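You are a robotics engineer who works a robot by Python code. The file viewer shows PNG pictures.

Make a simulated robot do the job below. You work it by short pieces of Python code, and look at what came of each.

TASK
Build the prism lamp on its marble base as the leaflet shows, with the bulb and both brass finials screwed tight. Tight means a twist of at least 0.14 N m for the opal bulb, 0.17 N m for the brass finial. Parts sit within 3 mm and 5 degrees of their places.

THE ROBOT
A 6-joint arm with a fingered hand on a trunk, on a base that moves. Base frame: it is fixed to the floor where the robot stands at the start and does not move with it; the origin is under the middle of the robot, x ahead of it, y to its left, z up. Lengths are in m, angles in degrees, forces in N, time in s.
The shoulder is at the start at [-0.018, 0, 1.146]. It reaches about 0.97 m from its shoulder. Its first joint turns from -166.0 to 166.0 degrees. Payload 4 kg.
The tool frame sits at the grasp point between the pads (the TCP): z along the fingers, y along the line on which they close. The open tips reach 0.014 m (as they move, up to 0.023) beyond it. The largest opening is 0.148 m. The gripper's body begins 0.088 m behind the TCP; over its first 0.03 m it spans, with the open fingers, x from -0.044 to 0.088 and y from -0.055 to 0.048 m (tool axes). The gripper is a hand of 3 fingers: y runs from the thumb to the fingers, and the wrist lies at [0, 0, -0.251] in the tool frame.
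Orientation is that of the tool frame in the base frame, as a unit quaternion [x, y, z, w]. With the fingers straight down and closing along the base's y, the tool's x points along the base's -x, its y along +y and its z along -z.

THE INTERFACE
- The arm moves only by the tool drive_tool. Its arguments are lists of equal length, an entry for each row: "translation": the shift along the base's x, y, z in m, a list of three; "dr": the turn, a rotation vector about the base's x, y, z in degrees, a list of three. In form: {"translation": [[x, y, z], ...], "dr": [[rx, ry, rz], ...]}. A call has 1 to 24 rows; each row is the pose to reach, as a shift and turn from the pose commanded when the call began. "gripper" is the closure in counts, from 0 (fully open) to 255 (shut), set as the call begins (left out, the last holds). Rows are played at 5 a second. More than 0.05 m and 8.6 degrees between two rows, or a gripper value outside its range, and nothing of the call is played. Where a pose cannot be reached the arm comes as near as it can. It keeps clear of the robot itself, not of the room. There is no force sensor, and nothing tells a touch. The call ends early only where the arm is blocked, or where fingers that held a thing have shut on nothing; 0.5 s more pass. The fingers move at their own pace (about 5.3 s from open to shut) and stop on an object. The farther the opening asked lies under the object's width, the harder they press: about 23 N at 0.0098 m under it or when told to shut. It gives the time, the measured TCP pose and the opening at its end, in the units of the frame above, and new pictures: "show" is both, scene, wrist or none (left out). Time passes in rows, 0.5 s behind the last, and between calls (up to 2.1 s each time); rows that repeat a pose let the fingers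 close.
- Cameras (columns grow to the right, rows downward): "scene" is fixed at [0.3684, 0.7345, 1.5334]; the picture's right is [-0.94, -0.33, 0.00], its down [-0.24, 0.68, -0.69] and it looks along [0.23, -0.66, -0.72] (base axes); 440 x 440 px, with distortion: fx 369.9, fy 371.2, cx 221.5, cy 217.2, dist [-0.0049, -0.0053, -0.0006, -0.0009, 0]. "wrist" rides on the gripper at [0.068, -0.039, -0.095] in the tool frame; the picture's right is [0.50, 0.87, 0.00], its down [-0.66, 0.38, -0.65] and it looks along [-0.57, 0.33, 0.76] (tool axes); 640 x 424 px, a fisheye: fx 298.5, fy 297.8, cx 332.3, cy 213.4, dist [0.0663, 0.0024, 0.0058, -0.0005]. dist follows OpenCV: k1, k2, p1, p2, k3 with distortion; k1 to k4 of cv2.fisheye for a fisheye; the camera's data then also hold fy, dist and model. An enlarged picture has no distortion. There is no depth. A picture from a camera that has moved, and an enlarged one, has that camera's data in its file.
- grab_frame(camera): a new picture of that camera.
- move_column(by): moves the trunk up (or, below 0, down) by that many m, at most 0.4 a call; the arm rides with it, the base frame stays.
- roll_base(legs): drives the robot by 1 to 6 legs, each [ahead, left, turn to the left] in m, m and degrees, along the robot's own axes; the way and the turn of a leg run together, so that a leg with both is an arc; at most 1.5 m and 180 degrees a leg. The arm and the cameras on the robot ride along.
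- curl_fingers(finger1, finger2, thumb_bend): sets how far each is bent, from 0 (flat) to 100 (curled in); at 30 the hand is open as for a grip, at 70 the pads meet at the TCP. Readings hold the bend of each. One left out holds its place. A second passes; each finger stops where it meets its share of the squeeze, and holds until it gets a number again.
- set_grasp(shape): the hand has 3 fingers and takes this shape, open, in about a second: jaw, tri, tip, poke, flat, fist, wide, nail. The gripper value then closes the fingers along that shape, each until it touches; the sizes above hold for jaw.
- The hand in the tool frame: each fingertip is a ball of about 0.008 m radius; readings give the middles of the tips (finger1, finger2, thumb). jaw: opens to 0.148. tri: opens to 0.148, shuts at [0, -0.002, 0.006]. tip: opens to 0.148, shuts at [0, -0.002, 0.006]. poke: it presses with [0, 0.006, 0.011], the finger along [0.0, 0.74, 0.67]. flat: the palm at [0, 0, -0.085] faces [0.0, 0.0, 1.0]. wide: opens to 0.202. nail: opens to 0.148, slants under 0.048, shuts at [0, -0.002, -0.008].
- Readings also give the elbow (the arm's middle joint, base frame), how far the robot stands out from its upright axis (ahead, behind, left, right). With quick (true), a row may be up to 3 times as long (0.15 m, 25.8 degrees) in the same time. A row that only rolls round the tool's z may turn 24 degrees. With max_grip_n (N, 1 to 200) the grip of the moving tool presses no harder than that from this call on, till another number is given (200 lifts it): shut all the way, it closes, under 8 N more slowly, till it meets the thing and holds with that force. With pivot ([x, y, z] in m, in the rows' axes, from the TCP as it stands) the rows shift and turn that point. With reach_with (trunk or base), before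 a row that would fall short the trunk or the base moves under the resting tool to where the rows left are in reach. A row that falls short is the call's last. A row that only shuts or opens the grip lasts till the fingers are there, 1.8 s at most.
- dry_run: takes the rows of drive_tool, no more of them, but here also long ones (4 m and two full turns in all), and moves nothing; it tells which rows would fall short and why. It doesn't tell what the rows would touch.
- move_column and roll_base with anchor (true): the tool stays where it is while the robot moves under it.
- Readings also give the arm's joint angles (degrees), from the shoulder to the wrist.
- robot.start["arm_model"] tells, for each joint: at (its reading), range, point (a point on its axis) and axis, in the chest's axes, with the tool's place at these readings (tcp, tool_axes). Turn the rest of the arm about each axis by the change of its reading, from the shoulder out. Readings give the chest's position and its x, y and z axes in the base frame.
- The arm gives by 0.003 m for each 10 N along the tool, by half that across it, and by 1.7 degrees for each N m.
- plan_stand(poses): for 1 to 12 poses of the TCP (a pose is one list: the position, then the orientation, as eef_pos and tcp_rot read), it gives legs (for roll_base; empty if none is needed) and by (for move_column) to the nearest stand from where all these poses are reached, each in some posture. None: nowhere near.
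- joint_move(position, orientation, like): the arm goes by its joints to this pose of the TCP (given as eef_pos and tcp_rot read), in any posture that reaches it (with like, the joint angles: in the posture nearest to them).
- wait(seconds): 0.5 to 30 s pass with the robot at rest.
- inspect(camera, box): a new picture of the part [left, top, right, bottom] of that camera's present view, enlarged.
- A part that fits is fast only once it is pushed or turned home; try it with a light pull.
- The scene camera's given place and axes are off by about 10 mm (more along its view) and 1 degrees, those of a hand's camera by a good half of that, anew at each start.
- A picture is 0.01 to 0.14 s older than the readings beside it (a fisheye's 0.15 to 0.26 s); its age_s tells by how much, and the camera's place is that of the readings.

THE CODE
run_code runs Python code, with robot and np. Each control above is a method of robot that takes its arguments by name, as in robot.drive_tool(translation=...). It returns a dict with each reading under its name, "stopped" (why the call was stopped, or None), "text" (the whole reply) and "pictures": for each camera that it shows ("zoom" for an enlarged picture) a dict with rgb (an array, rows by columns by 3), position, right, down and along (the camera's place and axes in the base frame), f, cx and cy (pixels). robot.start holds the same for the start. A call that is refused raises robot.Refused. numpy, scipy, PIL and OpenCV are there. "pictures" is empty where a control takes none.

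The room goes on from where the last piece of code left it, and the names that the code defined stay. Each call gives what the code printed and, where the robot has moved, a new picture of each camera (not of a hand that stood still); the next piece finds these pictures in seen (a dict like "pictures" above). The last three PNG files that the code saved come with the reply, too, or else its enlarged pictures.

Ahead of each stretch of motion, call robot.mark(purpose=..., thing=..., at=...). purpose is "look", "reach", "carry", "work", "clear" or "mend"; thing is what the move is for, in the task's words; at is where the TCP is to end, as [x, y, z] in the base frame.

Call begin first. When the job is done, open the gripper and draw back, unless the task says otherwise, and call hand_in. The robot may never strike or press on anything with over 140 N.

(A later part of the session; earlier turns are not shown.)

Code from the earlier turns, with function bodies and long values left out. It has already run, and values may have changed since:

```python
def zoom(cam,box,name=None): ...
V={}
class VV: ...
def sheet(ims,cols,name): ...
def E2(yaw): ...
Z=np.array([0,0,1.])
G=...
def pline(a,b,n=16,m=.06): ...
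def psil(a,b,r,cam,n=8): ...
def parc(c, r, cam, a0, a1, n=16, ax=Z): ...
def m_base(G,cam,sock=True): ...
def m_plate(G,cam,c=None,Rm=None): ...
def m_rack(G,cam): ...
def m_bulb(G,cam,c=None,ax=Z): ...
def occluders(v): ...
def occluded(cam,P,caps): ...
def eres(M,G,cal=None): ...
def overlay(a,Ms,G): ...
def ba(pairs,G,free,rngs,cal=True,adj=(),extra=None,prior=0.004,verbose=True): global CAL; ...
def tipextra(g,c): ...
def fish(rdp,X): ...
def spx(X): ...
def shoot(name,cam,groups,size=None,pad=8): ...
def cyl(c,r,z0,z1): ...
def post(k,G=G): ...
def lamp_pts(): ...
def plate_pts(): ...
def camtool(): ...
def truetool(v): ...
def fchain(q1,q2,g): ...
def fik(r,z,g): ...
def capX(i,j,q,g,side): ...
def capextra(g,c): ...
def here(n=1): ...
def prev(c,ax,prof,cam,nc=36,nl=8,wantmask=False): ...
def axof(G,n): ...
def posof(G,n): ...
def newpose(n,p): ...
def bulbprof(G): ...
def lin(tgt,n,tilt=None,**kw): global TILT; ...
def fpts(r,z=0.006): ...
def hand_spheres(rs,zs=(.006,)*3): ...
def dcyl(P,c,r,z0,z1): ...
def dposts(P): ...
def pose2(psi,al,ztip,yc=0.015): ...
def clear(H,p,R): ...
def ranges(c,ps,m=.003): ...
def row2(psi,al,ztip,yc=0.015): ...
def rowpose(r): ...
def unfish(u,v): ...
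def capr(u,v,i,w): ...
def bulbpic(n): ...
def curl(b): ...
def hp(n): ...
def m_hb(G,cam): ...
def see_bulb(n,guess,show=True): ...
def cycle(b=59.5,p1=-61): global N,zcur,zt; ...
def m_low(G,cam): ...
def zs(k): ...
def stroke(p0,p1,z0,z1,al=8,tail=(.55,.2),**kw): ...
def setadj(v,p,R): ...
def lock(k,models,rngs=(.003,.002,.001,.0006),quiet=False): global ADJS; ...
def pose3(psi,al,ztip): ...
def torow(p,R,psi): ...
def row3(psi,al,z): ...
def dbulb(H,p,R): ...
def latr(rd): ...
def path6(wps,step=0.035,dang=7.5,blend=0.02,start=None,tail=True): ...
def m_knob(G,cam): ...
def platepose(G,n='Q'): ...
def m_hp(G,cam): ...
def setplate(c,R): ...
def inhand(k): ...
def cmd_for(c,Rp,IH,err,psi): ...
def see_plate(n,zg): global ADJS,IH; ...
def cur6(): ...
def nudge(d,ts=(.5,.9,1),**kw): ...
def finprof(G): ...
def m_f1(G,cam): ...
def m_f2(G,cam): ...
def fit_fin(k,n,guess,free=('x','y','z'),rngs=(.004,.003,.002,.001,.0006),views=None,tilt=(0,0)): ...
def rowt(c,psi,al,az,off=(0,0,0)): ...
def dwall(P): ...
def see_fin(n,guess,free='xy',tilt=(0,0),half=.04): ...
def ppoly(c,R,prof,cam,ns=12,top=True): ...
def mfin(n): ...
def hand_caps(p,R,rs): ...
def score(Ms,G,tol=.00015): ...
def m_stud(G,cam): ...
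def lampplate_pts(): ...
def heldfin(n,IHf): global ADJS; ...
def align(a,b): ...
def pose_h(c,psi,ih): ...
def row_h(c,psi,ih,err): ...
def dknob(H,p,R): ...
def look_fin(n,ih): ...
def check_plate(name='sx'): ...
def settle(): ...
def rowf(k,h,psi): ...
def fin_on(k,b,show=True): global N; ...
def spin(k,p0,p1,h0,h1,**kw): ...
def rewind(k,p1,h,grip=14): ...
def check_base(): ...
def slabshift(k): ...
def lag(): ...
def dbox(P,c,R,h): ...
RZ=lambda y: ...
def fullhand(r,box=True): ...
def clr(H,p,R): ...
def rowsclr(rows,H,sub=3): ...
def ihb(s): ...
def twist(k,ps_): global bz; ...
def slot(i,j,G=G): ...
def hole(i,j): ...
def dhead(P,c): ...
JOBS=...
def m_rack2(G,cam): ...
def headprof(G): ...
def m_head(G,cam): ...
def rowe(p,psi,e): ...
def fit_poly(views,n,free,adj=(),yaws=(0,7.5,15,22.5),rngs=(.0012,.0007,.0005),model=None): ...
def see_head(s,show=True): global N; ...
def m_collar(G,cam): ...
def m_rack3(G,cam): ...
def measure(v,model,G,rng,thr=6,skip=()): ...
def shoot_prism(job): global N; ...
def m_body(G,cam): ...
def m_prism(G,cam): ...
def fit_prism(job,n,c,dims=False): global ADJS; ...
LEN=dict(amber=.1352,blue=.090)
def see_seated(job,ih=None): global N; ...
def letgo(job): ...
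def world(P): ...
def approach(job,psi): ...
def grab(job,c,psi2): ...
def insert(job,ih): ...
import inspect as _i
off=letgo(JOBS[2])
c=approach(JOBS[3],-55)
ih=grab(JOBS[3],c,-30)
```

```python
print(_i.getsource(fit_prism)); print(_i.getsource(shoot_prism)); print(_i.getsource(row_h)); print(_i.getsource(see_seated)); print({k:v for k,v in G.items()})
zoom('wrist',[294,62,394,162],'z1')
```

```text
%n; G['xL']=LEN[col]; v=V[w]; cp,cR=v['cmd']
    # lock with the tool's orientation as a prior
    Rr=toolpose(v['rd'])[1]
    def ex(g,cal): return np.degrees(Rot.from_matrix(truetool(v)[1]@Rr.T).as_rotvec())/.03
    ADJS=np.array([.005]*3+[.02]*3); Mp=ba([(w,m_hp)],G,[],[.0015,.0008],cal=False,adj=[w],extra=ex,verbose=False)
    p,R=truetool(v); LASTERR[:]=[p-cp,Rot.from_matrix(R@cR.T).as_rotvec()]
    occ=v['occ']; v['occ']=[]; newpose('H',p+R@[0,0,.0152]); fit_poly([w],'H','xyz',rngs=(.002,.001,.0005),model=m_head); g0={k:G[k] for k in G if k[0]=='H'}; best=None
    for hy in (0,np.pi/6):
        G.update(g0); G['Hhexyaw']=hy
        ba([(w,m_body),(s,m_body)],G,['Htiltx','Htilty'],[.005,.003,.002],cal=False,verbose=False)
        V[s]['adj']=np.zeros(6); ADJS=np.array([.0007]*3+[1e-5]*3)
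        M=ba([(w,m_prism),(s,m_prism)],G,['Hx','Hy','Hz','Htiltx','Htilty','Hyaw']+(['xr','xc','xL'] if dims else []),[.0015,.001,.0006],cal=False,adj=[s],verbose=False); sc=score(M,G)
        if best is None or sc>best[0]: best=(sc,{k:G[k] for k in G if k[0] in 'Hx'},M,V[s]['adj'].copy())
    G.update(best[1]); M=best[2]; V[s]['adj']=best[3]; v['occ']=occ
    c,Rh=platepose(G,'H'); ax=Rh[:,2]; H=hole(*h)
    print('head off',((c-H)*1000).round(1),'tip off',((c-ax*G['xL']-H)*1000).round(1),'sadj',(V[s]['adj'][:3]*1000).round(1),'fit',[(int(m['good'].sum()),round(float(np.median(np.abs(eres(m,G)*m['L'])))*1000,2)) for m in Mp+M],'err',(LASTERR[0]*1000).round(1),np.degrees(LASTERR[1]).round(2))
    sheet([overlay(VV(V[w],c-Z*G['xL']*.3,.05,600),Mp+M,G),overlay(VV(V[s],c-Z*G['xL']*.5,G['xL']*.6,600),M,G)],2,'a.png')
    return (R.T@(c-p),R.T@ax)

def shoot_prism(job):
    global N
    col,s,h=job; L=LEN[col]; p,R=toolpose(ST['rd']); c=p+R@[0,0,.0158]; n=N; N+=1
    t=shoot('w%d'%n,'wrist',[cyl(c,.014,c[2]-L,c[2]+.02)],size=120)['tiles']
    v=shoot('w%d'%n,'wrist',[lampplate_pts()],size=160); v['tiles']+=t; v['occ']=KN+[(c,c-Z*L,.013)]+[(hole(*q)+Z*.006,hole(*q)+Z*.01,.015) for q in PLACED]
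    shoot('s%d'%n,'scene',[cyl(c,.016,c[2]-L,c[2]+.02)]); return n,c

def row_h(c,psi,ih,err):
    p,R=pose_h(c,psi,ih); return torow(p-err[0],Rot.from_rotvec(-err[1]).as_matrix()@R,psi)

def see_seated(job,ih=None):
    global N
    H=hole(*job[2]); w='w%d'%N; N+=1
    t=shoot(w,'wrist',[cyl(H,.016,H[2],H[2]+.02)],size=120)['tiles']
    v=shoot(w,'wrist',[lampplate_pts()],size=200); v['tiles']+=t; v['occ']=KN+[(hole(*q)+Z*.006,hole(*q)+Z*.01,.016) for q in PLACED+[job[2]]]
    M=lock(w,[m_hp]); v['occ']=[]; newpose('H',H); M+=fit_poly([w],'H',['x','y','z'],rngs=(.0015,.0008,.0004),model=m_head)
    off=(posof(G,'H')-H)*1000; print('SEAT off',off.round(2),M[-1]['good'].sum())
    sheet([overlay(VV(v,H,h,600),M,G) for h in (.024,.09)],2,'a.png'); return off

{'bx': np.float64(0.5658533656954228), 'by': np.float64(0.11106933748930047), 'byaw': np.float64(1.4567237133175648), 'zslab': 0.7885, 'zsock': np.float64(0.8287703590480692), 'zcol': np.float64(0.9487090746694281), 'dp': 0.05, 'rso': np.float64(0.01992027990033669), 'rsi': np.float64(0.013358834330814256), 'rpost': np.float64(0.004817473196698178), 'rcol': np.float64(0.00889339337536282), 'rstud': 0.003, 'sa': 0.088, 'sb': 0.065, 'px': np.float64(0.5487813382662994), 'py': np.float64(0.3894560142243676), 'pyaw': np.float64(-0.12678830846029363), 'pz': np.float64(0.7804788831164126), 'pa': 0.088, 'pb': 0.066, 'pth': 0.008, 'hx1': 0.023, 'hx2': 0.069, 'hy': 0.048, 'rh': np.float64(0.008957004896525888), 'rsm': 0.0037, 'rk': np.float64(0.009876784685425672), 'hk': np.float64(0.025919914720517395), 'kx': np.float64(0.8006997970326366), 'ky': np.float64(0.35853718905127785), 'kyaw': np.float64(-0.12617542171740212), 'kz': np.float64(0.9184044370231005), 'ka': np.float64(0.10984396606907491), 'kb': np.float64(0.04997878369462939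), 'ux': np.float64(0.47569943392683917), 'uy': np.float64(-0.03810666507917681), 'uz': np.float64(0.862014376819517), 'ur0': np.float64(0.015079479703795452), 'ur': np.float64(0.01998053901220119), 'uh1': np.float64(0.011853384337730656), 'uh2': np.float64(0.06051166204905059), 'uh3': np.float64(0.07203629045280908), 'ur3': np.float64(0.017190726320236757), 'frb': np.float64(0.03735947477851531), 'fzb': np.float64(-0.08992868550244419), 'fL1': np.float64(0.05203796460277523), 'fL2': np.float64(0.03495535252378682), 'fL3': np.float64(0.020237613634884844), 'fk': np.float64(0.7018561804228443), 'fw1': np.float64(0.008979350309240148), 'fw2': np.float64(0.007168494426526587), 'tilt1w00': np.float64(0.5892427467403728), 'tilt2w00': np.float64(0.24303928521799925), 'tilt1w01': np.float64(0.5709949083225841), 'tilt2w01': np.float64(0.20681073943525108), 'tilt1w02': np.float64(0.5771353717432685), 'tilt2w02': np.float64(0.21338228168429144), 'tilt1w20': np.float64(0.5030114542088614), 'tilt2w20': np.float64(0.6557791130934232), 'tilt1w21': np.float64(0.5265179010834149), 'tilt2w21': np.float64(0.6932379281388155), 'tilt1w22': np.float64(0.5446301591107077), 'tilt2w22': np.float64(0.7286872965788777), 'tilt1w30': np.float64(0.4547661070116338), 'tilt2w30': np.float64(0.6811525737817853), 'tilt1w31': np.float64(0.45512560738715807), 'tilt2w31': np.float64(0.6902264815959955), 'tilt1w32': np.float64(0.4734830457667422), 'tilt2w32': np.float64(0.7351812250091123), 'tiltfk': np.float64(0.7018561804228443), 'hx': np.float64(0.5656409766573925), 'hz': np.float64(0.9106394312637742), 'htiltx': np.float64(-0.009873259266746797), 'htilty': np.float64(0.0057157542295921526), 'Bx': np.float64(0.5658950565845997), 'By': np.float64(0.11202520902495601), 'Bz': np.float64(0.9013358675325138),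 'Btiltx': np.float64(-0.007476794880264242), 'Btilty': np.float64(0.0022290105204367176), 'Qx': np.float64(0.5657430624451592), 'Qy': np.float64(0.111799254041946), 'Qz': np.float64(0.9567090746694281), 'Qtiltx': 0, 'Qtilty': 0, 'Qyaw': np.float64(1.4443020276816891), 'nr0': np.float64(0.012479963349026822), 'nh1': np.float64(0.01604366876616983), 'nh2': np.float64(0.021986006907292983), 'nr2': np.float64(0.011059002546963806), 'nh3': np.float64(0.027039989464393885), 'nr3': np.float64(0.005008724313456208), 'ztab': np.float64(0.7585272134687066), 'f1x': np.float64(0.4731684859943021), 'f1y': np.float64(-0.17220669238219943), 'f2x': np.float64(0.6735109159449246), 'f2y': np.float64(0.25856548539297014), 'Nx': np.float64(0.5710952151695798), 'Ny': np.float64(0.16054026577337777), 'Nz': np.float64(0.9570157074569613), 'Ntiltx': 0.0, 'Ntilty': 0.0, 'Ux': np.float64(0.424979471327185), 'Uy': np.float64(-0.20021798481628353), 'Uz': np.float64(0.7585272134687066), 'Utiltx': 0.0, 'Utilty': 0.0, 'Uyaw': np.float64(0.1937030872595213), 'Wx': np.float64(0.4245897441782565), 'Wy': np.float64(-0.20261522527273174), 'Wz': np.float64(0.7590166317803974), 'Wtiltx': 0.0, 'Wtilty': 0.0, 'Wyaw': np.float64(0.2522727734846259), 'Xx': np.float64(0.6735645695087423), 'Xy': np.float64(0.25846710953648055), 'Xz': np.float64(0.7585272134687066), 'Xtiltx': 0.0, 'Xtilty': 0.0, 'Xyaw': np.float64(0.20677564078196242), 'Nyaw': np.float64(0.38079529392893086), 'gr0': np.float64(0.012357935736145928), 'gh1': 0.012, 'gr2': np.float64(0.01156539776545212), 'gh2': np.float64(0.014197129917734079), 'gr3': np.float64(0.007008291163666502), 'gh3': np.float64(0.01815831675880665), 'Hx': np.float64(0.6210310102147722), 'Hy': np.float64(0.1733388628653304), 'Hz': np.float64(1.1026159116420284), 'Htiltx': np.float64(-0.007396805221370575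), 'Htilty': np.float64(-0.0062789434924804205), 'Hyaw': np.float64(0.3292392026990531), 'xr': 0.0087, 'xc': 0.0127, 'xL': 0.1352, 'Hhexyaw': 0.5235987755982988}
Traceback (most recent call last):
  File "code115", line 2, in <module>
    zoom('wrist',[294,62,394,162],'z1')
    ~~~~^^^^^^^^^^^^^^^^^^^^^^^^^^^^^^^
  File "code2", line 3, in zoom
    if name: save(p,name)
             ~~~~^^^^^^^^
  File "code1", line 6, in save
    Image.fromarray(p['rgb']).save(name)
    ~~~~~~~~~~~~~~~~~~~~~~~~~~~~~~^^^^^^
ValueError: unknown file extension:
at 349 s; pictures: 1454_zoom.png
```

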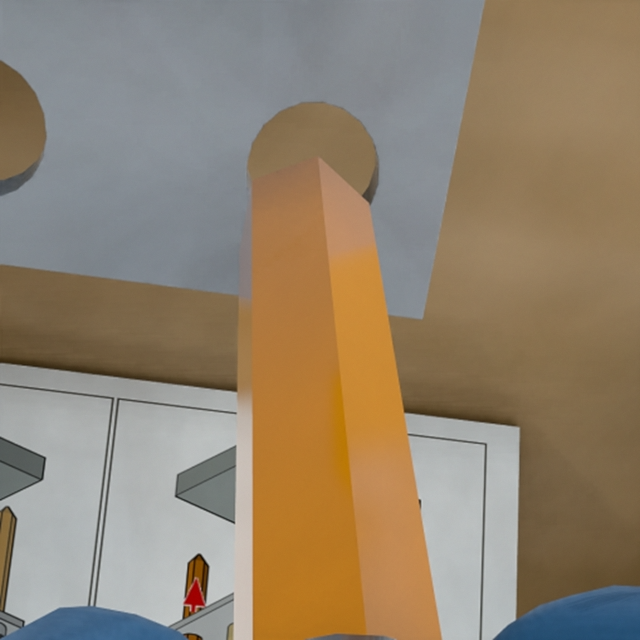

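```python
off=insert(JOBS[3],ih); print(off)
```

```text
t 351.8 pos [0.6238 0.175  0.9729] err [0.8 1.2 0.4] rot err [ 0.03 -0.09  0.23] psi -30.0 w 0.0201 q [7.2, 12.1, 0.0, 127.8, 1.7, 34.2, -68.9]  
('rad', array([17.9, 17.7, 17.3]), 'lat', array([-0.6,  0. , -0.2]), 'z', array([6.3, 4.5, 5.8]))
w88 fit [(64, 0.05)] true [0.6214 0.1741 0.9745] true-cmd [-1.57  0.29  1.96] [0.131 0.214 0.514]
SEAT off [-0.07  0.4   1.77] 90
[-0.074   0.4038  1.768 ]
at 352 s; pictures: scene, wrist, a.png
```

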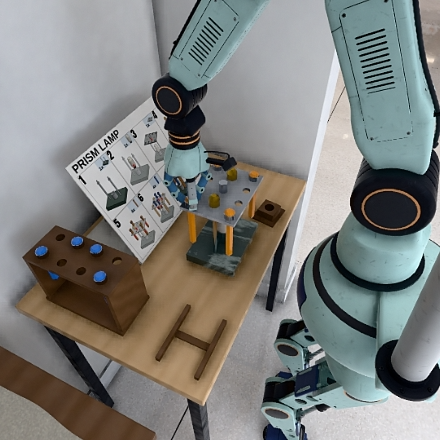

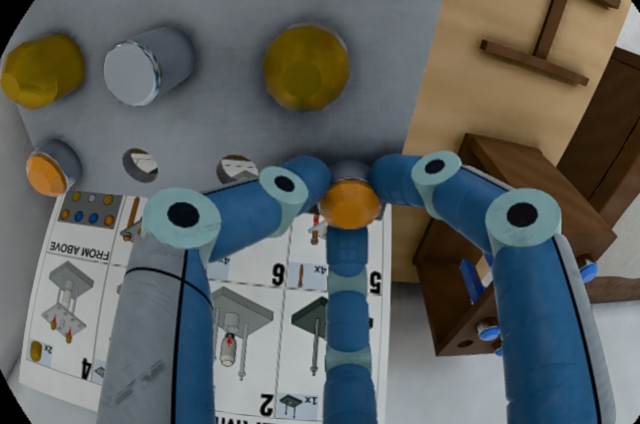

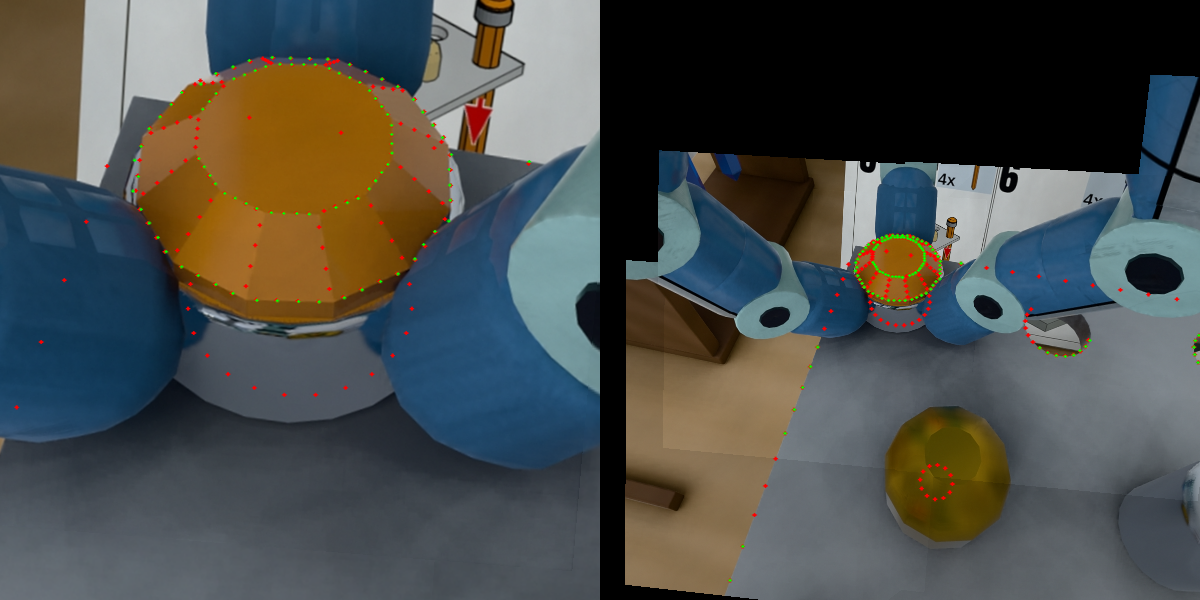

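```python
off=letgo(JOBS[3]); print(off)
assert np.linalg.norm(off)<2
c=approach(JOBS[4],-45); print(c,see_head.n, LEN)
```

```text
t 353.1 pos [0.6242 0.1752 0.9726] err [1.2 1.4 0.1] rot err [ 0.03 -0.09  0.23] psi -30.0 w 0.0299 q [7.2, 12.2, 0.0, 127.8, 1.9, 34.2, -69.0]  
('rad', array([22.5, 21.8, 21.9]), 'lat', array([0.2, 0. , 0.2]), 'z', array([6. , 6.3, 5.3]))
w89 fit [(58, 0.06)] true [0.6219 0.1747 0.9728] true-cmd [-1.13  0.87  0.32] [0.098 0.089 0.53 ]
SEAT off [0.32 0.71 0.16] 89
[0.3198 0.7084 0.1633]
15 [('plate', 2.3), ('tops', 3.9), ('tops', 11.3), ('tops', 20.9), ('tops', 30.1), ('tops', 47.0), ('tops', 71.1), ('heads', 74.0), ('heads', 57.2), ('heads', 49.7), ('heads', 41.0), ('heads', 35.2), ('heads', 21.3), ('heads', 12.3), ('heads', 10.6)]
t 356.6 pos [0.8799 0.3745 0.9556] err [ 1.1  1.2 -0.1] rot err [ 0.06 -0.05  0.44] psi -45.0 w 0.0352 q [-14.0, 48.0, 0.0, 63.9, -1.6, 61.9, -30.8]  
w90 fit [(82, 0.11)] true [0.8788 0.3747 0.9555] true-cmd [-0.    1.43 -0.15] [0.187 0.308 0.385]
head off slot [ 0.01 -0.03  0.  ] rel [ -0.39   0.14 -37.15] n 92
[0.8784 0.3749 0.9184] 92 {'amber': 0.1352, 'blue': 0.09}
at 357 s; pictures: scene, wrist, a.png
```

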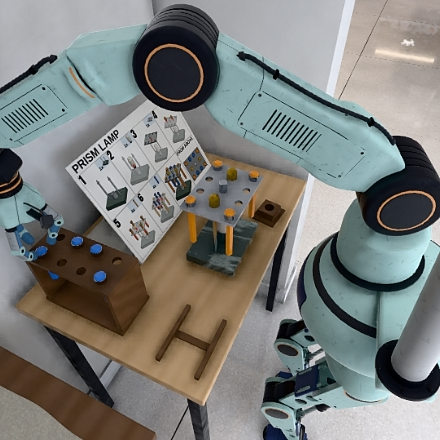

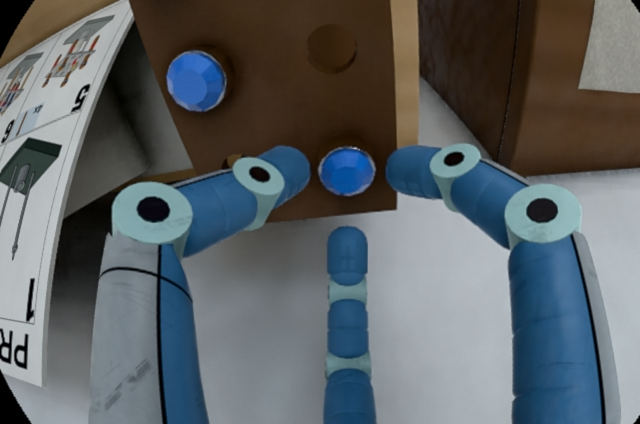

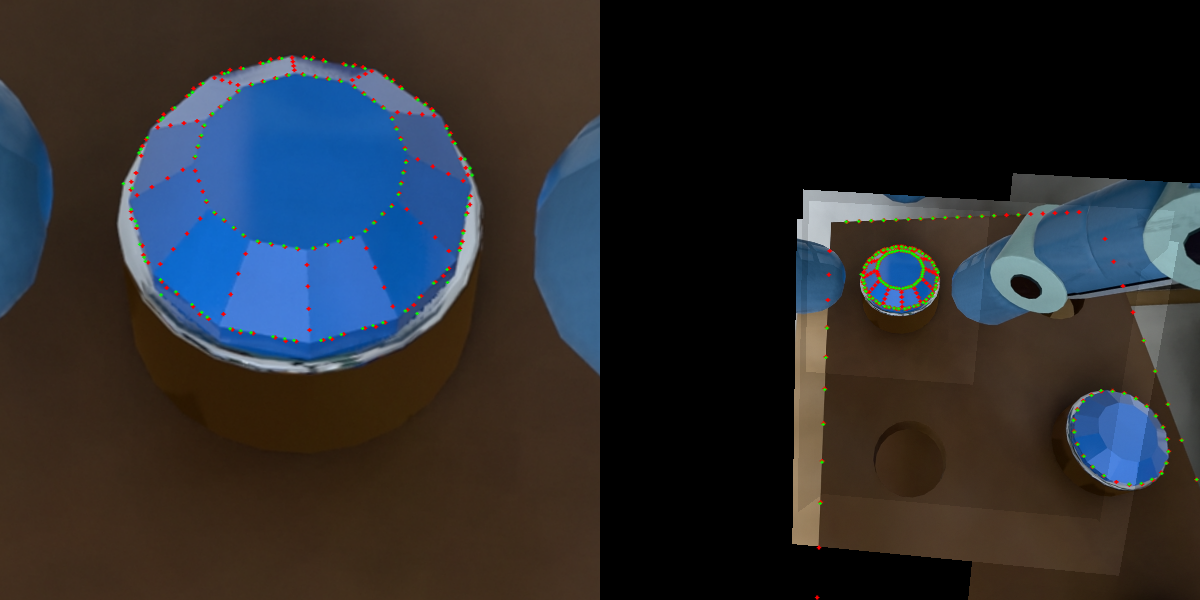

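```python
S_=slot(3,1); v=shoot('sb','scene',[cyl(S_,.03,S_[2]-.15,S_[2]+.02),cyl(slot(0,1),.03,S_[2]-.15,S_[2]+.02)])
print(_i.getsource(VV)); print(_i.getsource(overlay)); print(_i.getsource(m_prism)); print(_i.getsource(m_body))
```

```text
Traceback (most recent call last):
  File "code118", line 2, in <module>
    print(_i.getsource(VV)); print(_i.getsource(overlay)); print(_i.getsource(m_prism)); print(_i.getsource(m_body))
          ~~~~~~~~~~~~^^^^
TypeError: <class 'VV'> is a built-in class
at 357 s; pictures: 1487_zoom.png, 1488_zoom.png, 1489_zoom.png
```

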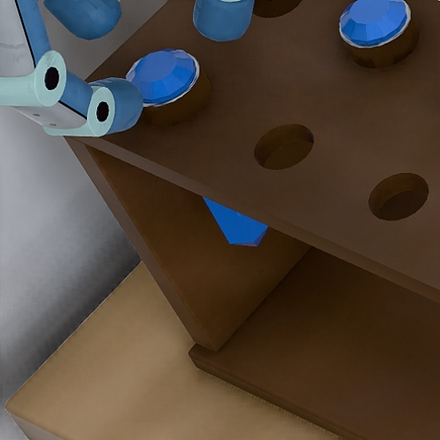

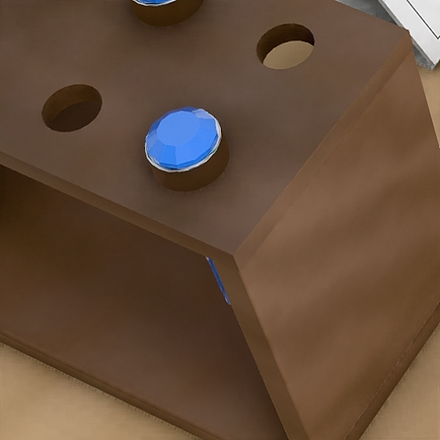

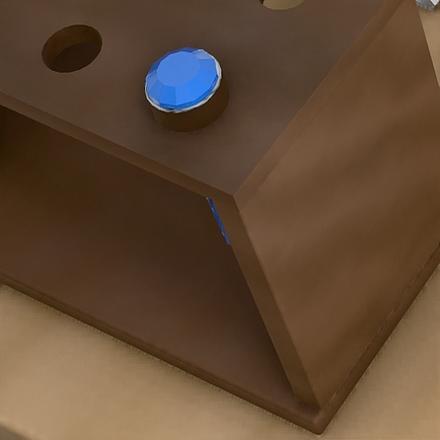

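```python
Gsave=dict(G)
newpose('H',S_); G['xL']=.09
ims=[]
for hy in (0,np.pi/6):
    G['Hyaw']=Gsave['Hyaw']; G['Hhexyaw']=hy; G['xL']=.09
    M=ba([('sb',m_prism)],G,['xL'],[.004,.002,.001],cal=False,verbose=False); print(G['xL'])
    ims.append(overlay(VV(V['sb'],S_-Z*.045,.06,600),M,G))
sheet(ims,2,'a.png'); G.update(Gsave)
```

```text
0.09000155916859046
0.09013529838922783
at 357 s; pictures: a.png
```

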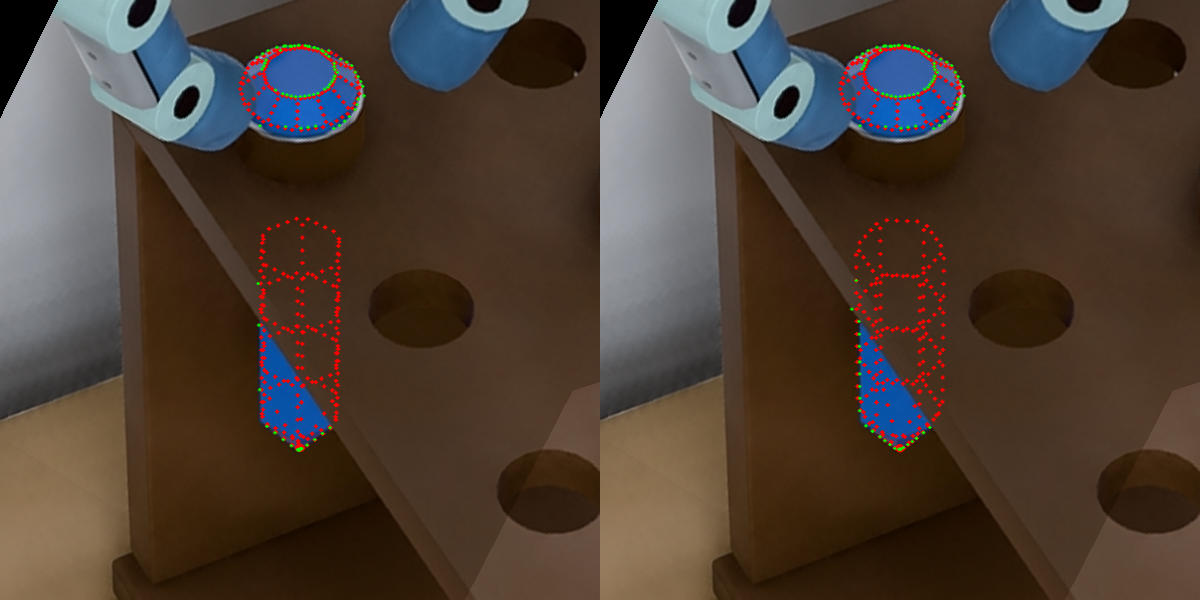

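```python
ih=grab(JOBS[4],c,-39); print(ih)
```

```text
{'rack': 12, 'heads': 42, 'plate': 12, 'tops': 25, 'posts': 44, 'slab': 180, 'leaf': 91, 'back': 88, 'wall': 342}
t 358.4 pos [0.8777 0.3735 0.9344] err [-0.7  0.1  0.2] rot err [ 0.17 -0.09  0.44] psi -45.0 w 0.0308 q [-14.0, 49.3, 0.0, 64.9, -1.6, 59.4, -30.7]  
t 359.5 pos [0.8774 0.3733 0.9341] err [-1.  -0.1 -0.1] rot err [ 0.17 -0.09  0.44] psi -45.0 w 0.0214 q [-14.0, 49.3, 0.0, 65.0, -1.6, 59.3, -30.7]  
('rad', array([17.8, 17.2, 17.4]), 'lat', array([ 0.4, -0.4,  0.2]), 'z', array([5.2, 4.9, 5.9]))
t 363.6 pos [0.6102 0.0823 1.075 ] err [-0.1  1.   0.6] rot err [0.04 0.04 0.1 ] psi -39.0 w 0.0213 q [21.9, 2.5, 0.0, 120.2, 2.9, 51.6, -74.6]  
('rad', array([17.8, 17.2, 17.4]), 'lat', array([ 0.4, -0.4,  0.2]), 'z', array([5.2, 4.9, 5.9]))
w91 fit [(53, 0.04)] true [0.6098 0.0831 1.075 ] true-cmd [-0.44  1.77  0.55] [-0.     0.442  0.227]
head off [ -0.5   0.2 102.5] tip off [-1.   0.6 12.5] sadj [-0.4 -0.2 -0.1] fit [(53, 0.09), (115, 0.02), (43, 0.07)] err [-1.5  1.6  0.7] [0.04 0.04 0.12]
(array([-0.0008,  0.0009,  0.0159]), array([-0.0078, -0.001 , -1.    ]))
at 364 s; pictures: scene, wrist, a.png
```

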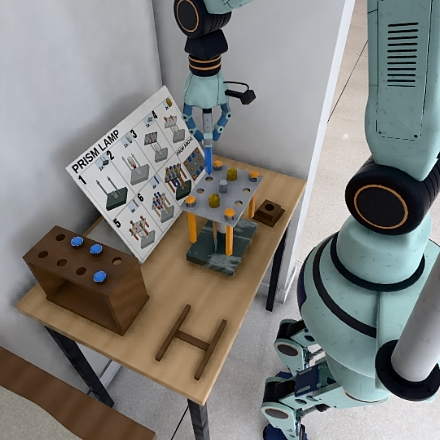

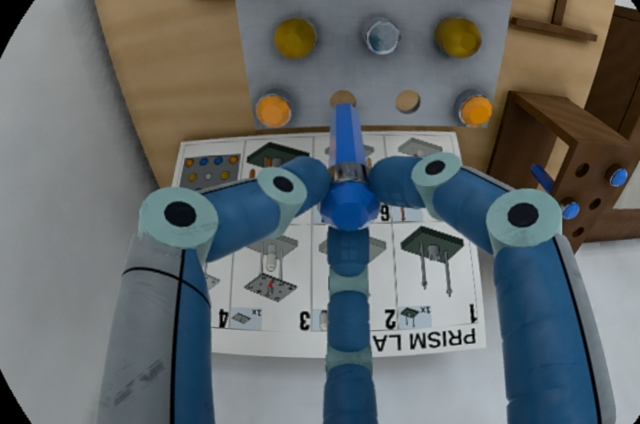

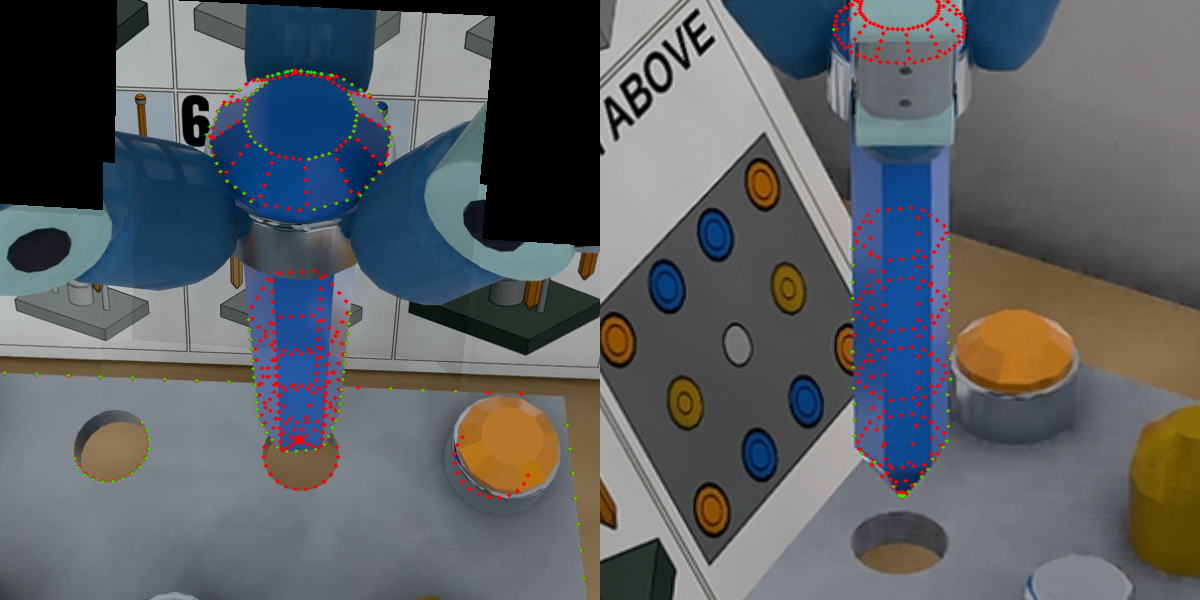

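```python
off=insert(JOBS[4],ih); print(off)
```

```text
t 366.4 pos [0.611  0.0825 0.9724] err [0.4 0.8 1.7] rot err [ 0.42 -0.15  0.21] psi -39.0 w 0.0217 q [21.4, 13.2, 0.0, 126.8, 4.4, 33.9, -76.0]  
('rad', array([17.8, 17.2, 17.4]), 'lat', array([ 0.4, -0.4,  0.2]), 'z', array([5.2, 4.9, 5.9]))
w92 fit [(43, 0.03)] true [0.6088 0.0833 0.9725] true-cmd [-1.83  1.62  1.73] [0.336 0.028 0.195]
SEAT off [-0.23  0.82 -0.05] 89
[-0.2261  0.8154 -0.0509]
at 366 s; pictures: scene, wrist, a.png
```

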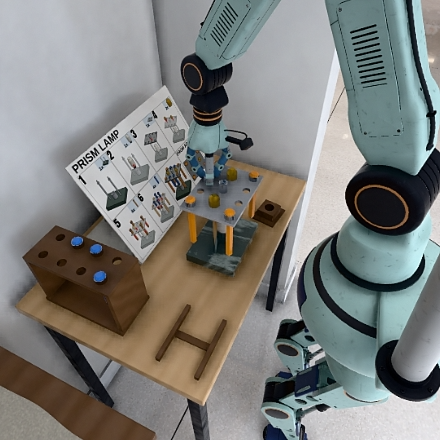

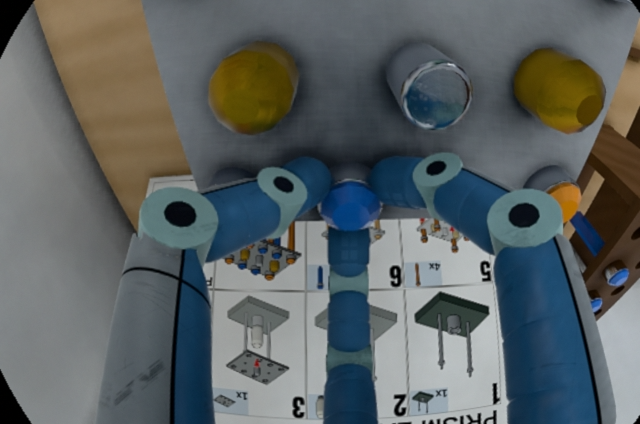

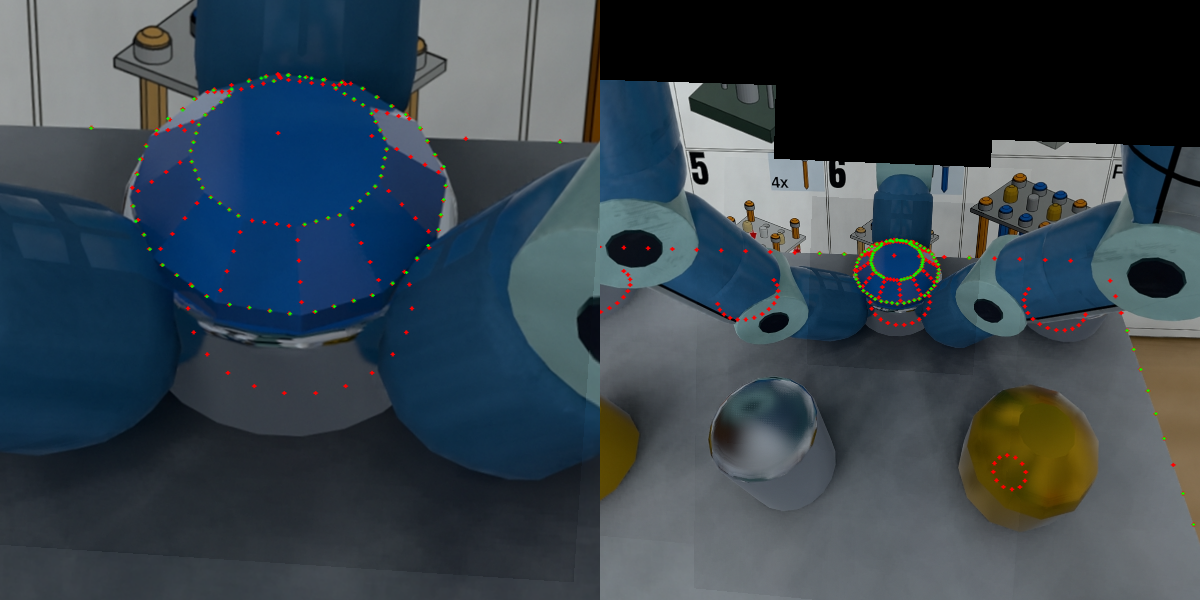

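```python
off=letgo(JOBS[4]); print(off)
```

```text
t 367.4 pos [0.6107 0.0821 0.9709] err [0.1 0.4 0.2] rot err [ 0.46 -0.04  0.1 ] psi -39.0 w 0.0302 q [21.4, 13.3, 0.0, 126.7, 4.4, 33.8, -76.0]  
('rad', array([21.4, 22.5, 19.1]), 'lat', array([-0.2, -0.8, -0.9]), 'z', array([4.1, 5. , 4.2]))
w93 fit [(41, 0.04)] true [0.6093 0.0833 0.9719] true-cmd [-1.35  1.63  1.17] [0.287 0.076 0.151]
SEAT off [0.5  0.57 0.03] 92
[0.5047 0.5732 0.0314]
at 367 s; pictures: scene, wrist, a.png
```

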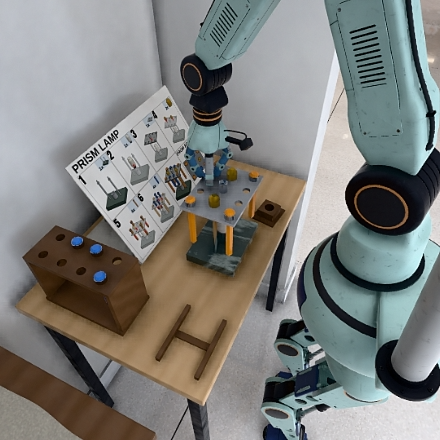

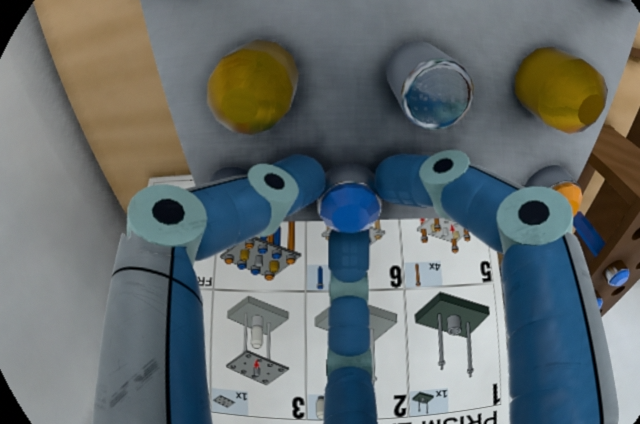

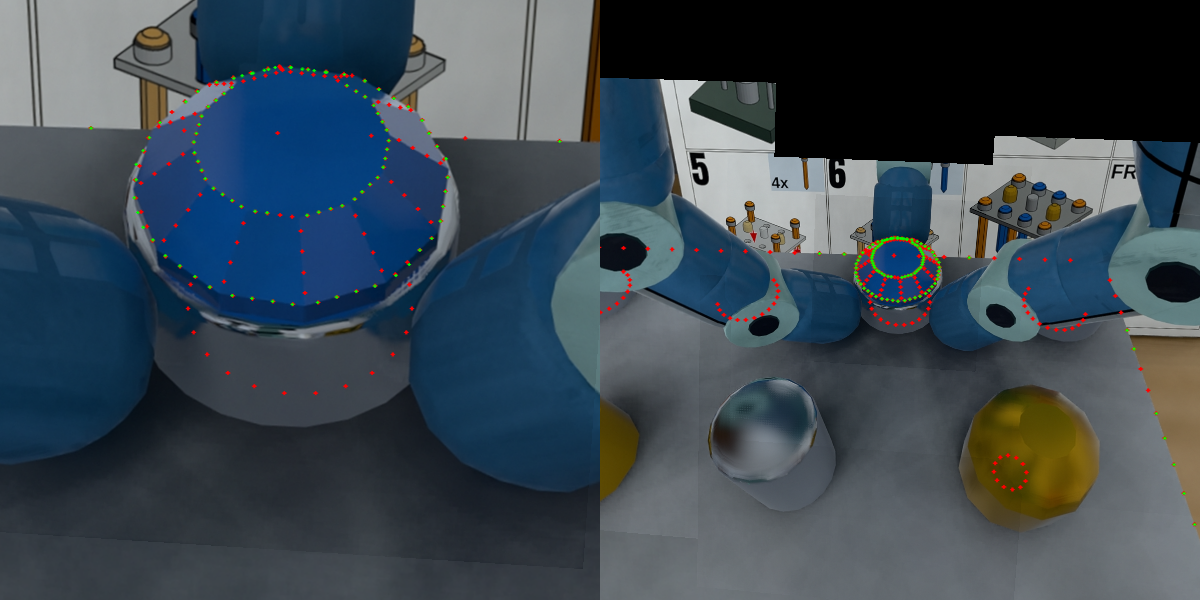

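```python
c=approach(JOBS[5],-39); print(c,see_head.n)
```

```text
15 [('plate', 0.4), ('tops', 2.8), ('tops', 9.6), ('tops', 20.4), ('tops', 29.5), ('tops', 29.6), ('tops', 30.8), ('tops', 36.4), ('tops', 53.6), ('rack', 66.6), ('heads', 49.5), ('heads', 33.9), ('heads', 20.8), ('heads', 12.1), ('heads', 10.6)]
t 370.9 pos [0.731  0.3936 0.9551] err [ 1.   1.4 -0.6] rot err [ 0.04  0.21 -0.01] psi -39.0 w 0.0349 q [-20.3, 29.2, 0.0, 101.4, -2.9, 43.5, -28.7]  
w94 fit [(104, 0.06)] true [0.7291 0.3946 0.9555] true-cmd [-0.87  2.39 -0.21] [0.162 0.286 0.142]
head off slot [0.07 0.01 0.  ] rel [  0.53  -0.78 -37.09] n 93
[0.7296 0.3938 0.9184] 93
at 371 s; pictures: scene, wrist, a.png
```

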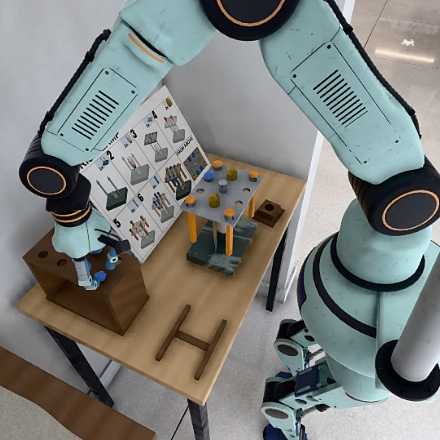

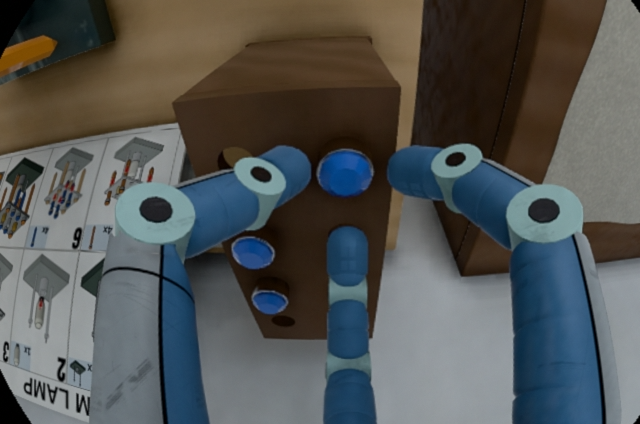

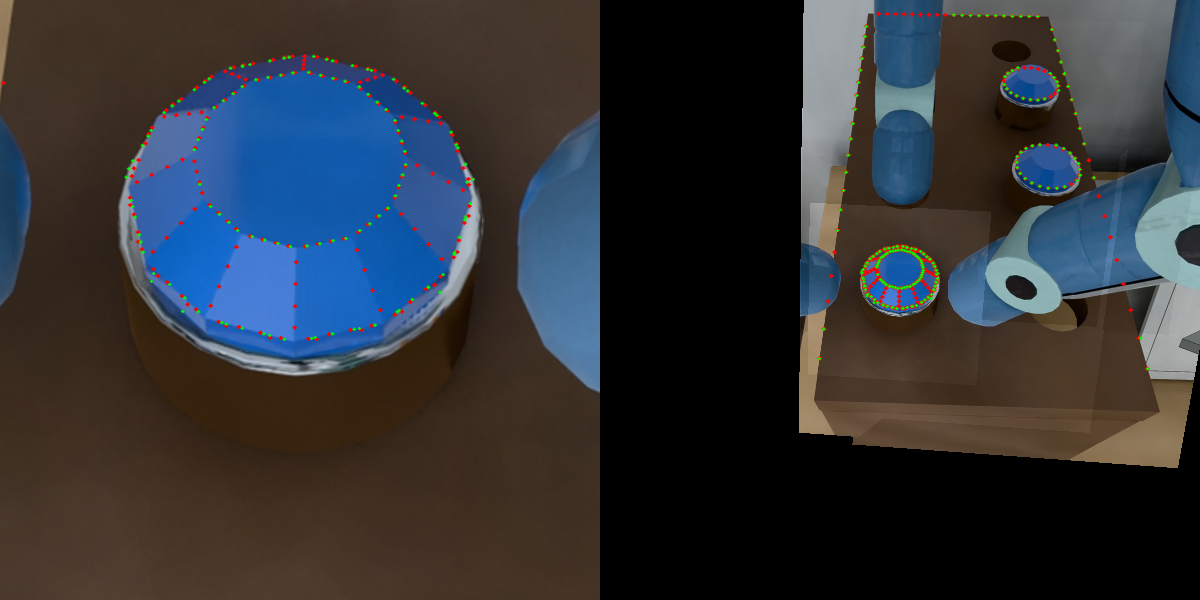

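```python
ih=grab(JOBS[5],c,-38); print(ih)
```

```text
{'rack': 12, 'heads': 49, 'plate': 12, 'tops': 25, 'posts': 46, 'slab': 180, 'leaf': 178, 'back': 236, 'wall': 388}
t 372.4 pos [0.7303 0.3925 0.9346] err [-0.2  1.1  0.4] rot err [ 0.04  0.21 -0.01] psi -39.0 w 0.0296 q [-20.0, 31.2, 0.0, 101.8, -3.0, 41.0, -28.8]  
t 373.7 pos [0.7315 0.3929 0.934 ] err [ 1.   1.5 -0.2] rot err [ 0.04  0.21 -0.01] psi -39.0 w 0.0204 q [-20.0, 31.2, 0.0, 101.9, -3.0, 41.0, -28.9]  
('rad', array([18. , 17.3, 16.7]), 'lat', array([0.1, 0.1, 0.4]), 'z', array([5.6, 5.1, 5.6]))
t 377.7 pos [0.6172 0.1268 1.0757] err [ 1.1 -0.2  1.3] rot err [-0.03 -0.18 -0.07] psi -38.0 w 0.0204 q [14.8, 1.2, 0.0, 121.5, 2.0, 51.1, -68.0]  
('rad', array([18. , 17.5, 17.1]), 'lat', array([ 0.1, -0.3,  0.4]), 'z', array([5.6, 5. , 4.3]))
w95 fit [(40, 0.04)] true [0.6154 0.1273 1.0745] true-cmd [-0.68  0.36  0.1 ] [0.231 0.231 0.238]
head off [ -0.5  -0.3 101.9] tip off [ 1.  -1.6 11.9] sadj [-0.4 -0.4  0.2] fit [(40, 0.08), (102, 0.02), (44, 0.07)] err [-1.6  0.8  0.3] [-0.04 -0.18 -0.05]
(array([-0.0007,  0.0012,  0.0162]), array([ 0.017 ,  0.0011, -0.9999]))
at 378 s; pictures: scene, wrist, a.png
```

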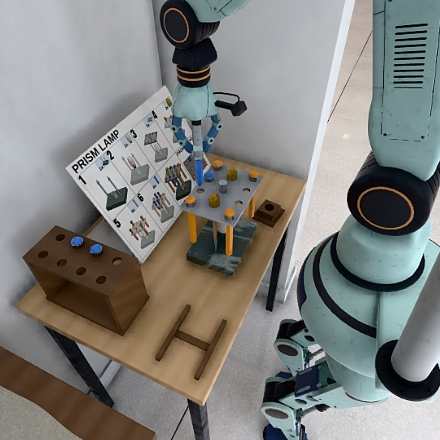

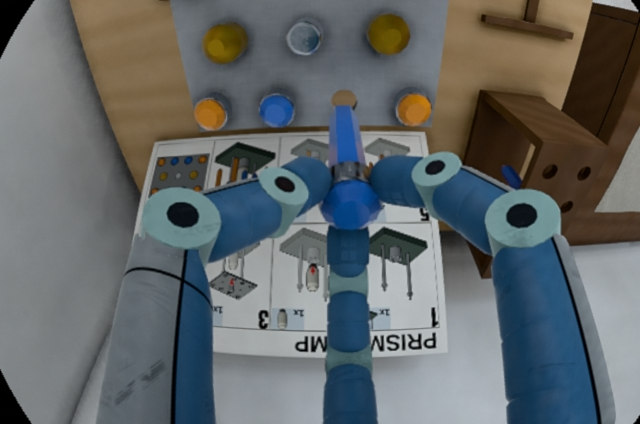

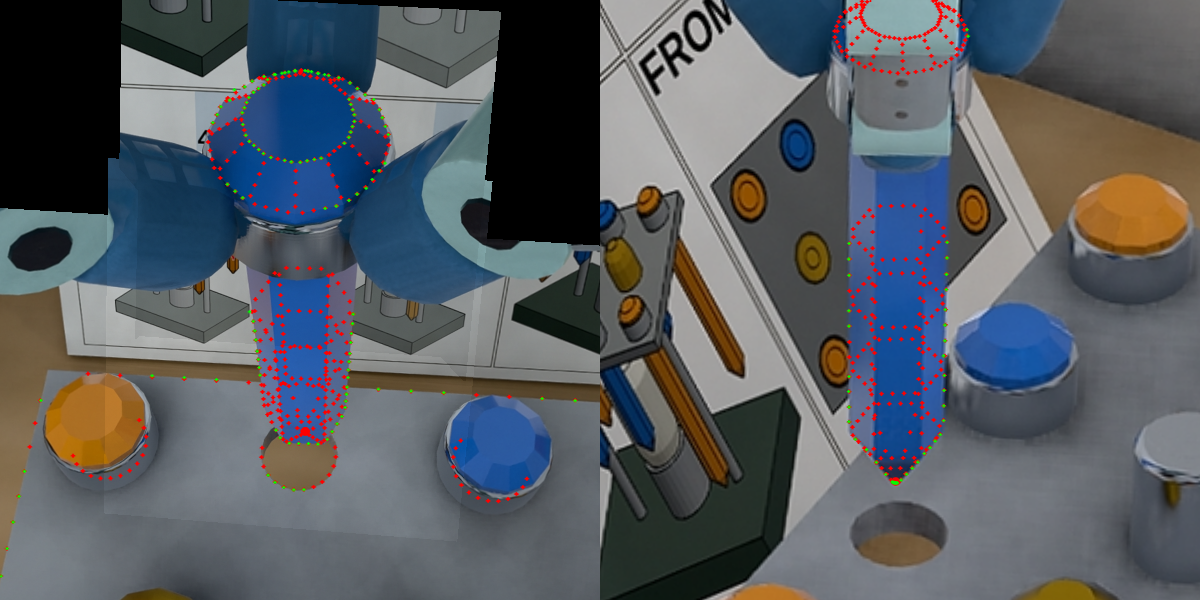

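```python
off=insert(JOBS[5],ih); print(off)
```

```text
t 380.5 pos [0.6172 0.1281 0.9724] err [0.4 0.6 1. ] rot err [ 0.05 -0.19  0.08] psi -38.0 w 0.0203 q [14.6, 12.9, 0.0, 126.9, 3.5, 35.1, -69.4]  
('rad', array([18. , 17.5, 17.1]), 'lat', array([ 0.1, -0.3,  0.4]), 'z', array([5.6, 5. , 4.3]))
w96 fit [(40, 0.02)] true [0.6158 0.1286 0.9728] true-cmd [-0.97  1.03  1.4 ] [0.05  0.034 0.2  ]
SEAT off [ 0.65  0.75 -0.04] 89
[ 0.647   0.7491 -0.0364]
at 380 s; pictures: scene, wrist, a.png
```

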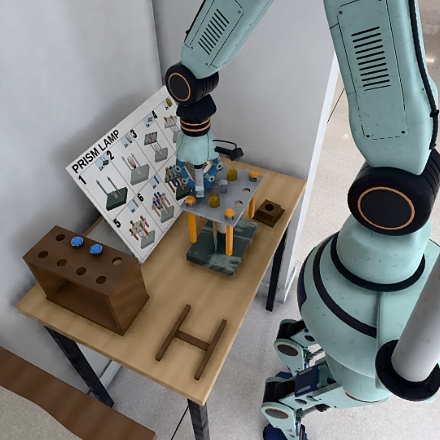

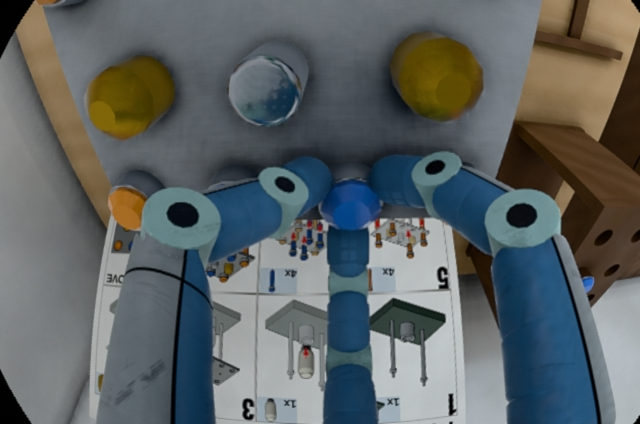

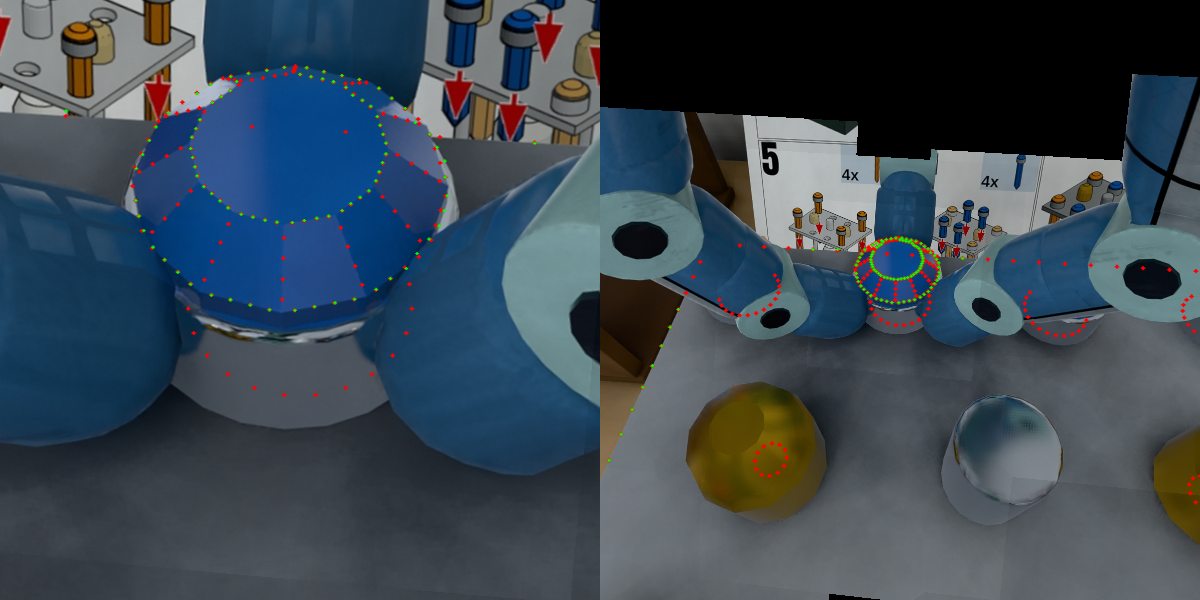

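```python
off=letgo(JOBS[5]); print(off)
assert np.linalg.norm(off)<2
c=approach(JOBS[6],-39); print(c,see_head.n)
```

```text
t 381.8 pos [0.6174 0.1285 0.9718] err [0.6 1.  0.4] rot err [ 0.05 -0.19  0.08] psi -38.0 w 0.0307 q [14.5, 12.9, 0.0, 126.9, 3.6, 35.0, -69.4]  
('rad', array([22. , 21.5, 20.6]), 'lat', array([ 0.1, -0.3,  0.5]), 'z', array([4.2, 4.9, 5.5]))
w97 fit [(43, 0.03)] true [0.6164 0.1289 0.9721] true-cmd [-0.41  1.35  0.71] [0.093 0.026 0.214]
SEAT off [ 0.84  0.46 -0.18] 93
[ 0.8439  0.4647 -0.1753]
14 [('plate', 1.2), ('tops', 3.3), ('tops', 10.4), ('tops', 20.2), ('tops', 29.4), ('tops', 37.2), ('tops', 51.6), ('tops', 71.4), ('heads', 65.7), ('heads', 44.6), ('heads', 35.7), ('heads', 21.6), ('heads', 12.3), ('heads', 10.6)]
t 384.9 pos [0.8246 0.329  0.9561] err [2.  1.  0.4] rot err [0.33 0.35 0.36] psi -39.0 w 0.0363 q [-10.8, 38.2, 0.0, 83.3, -1.0, 52.5, -40.1]  
w98 fit [(83, 0.06)] true [0.8227 0.3292 0.9551] true-cmd [ 0.04  1.22 -0.56] [0.483 0.423 0.615]
head off slot [-0.1  -0.06  0.  ] rel [ -0.54   0.32 -36.74] n 88
[0.8221 0.3295 0.9184] 88
at 385 s; pictures: scene, wrist, a.png
```

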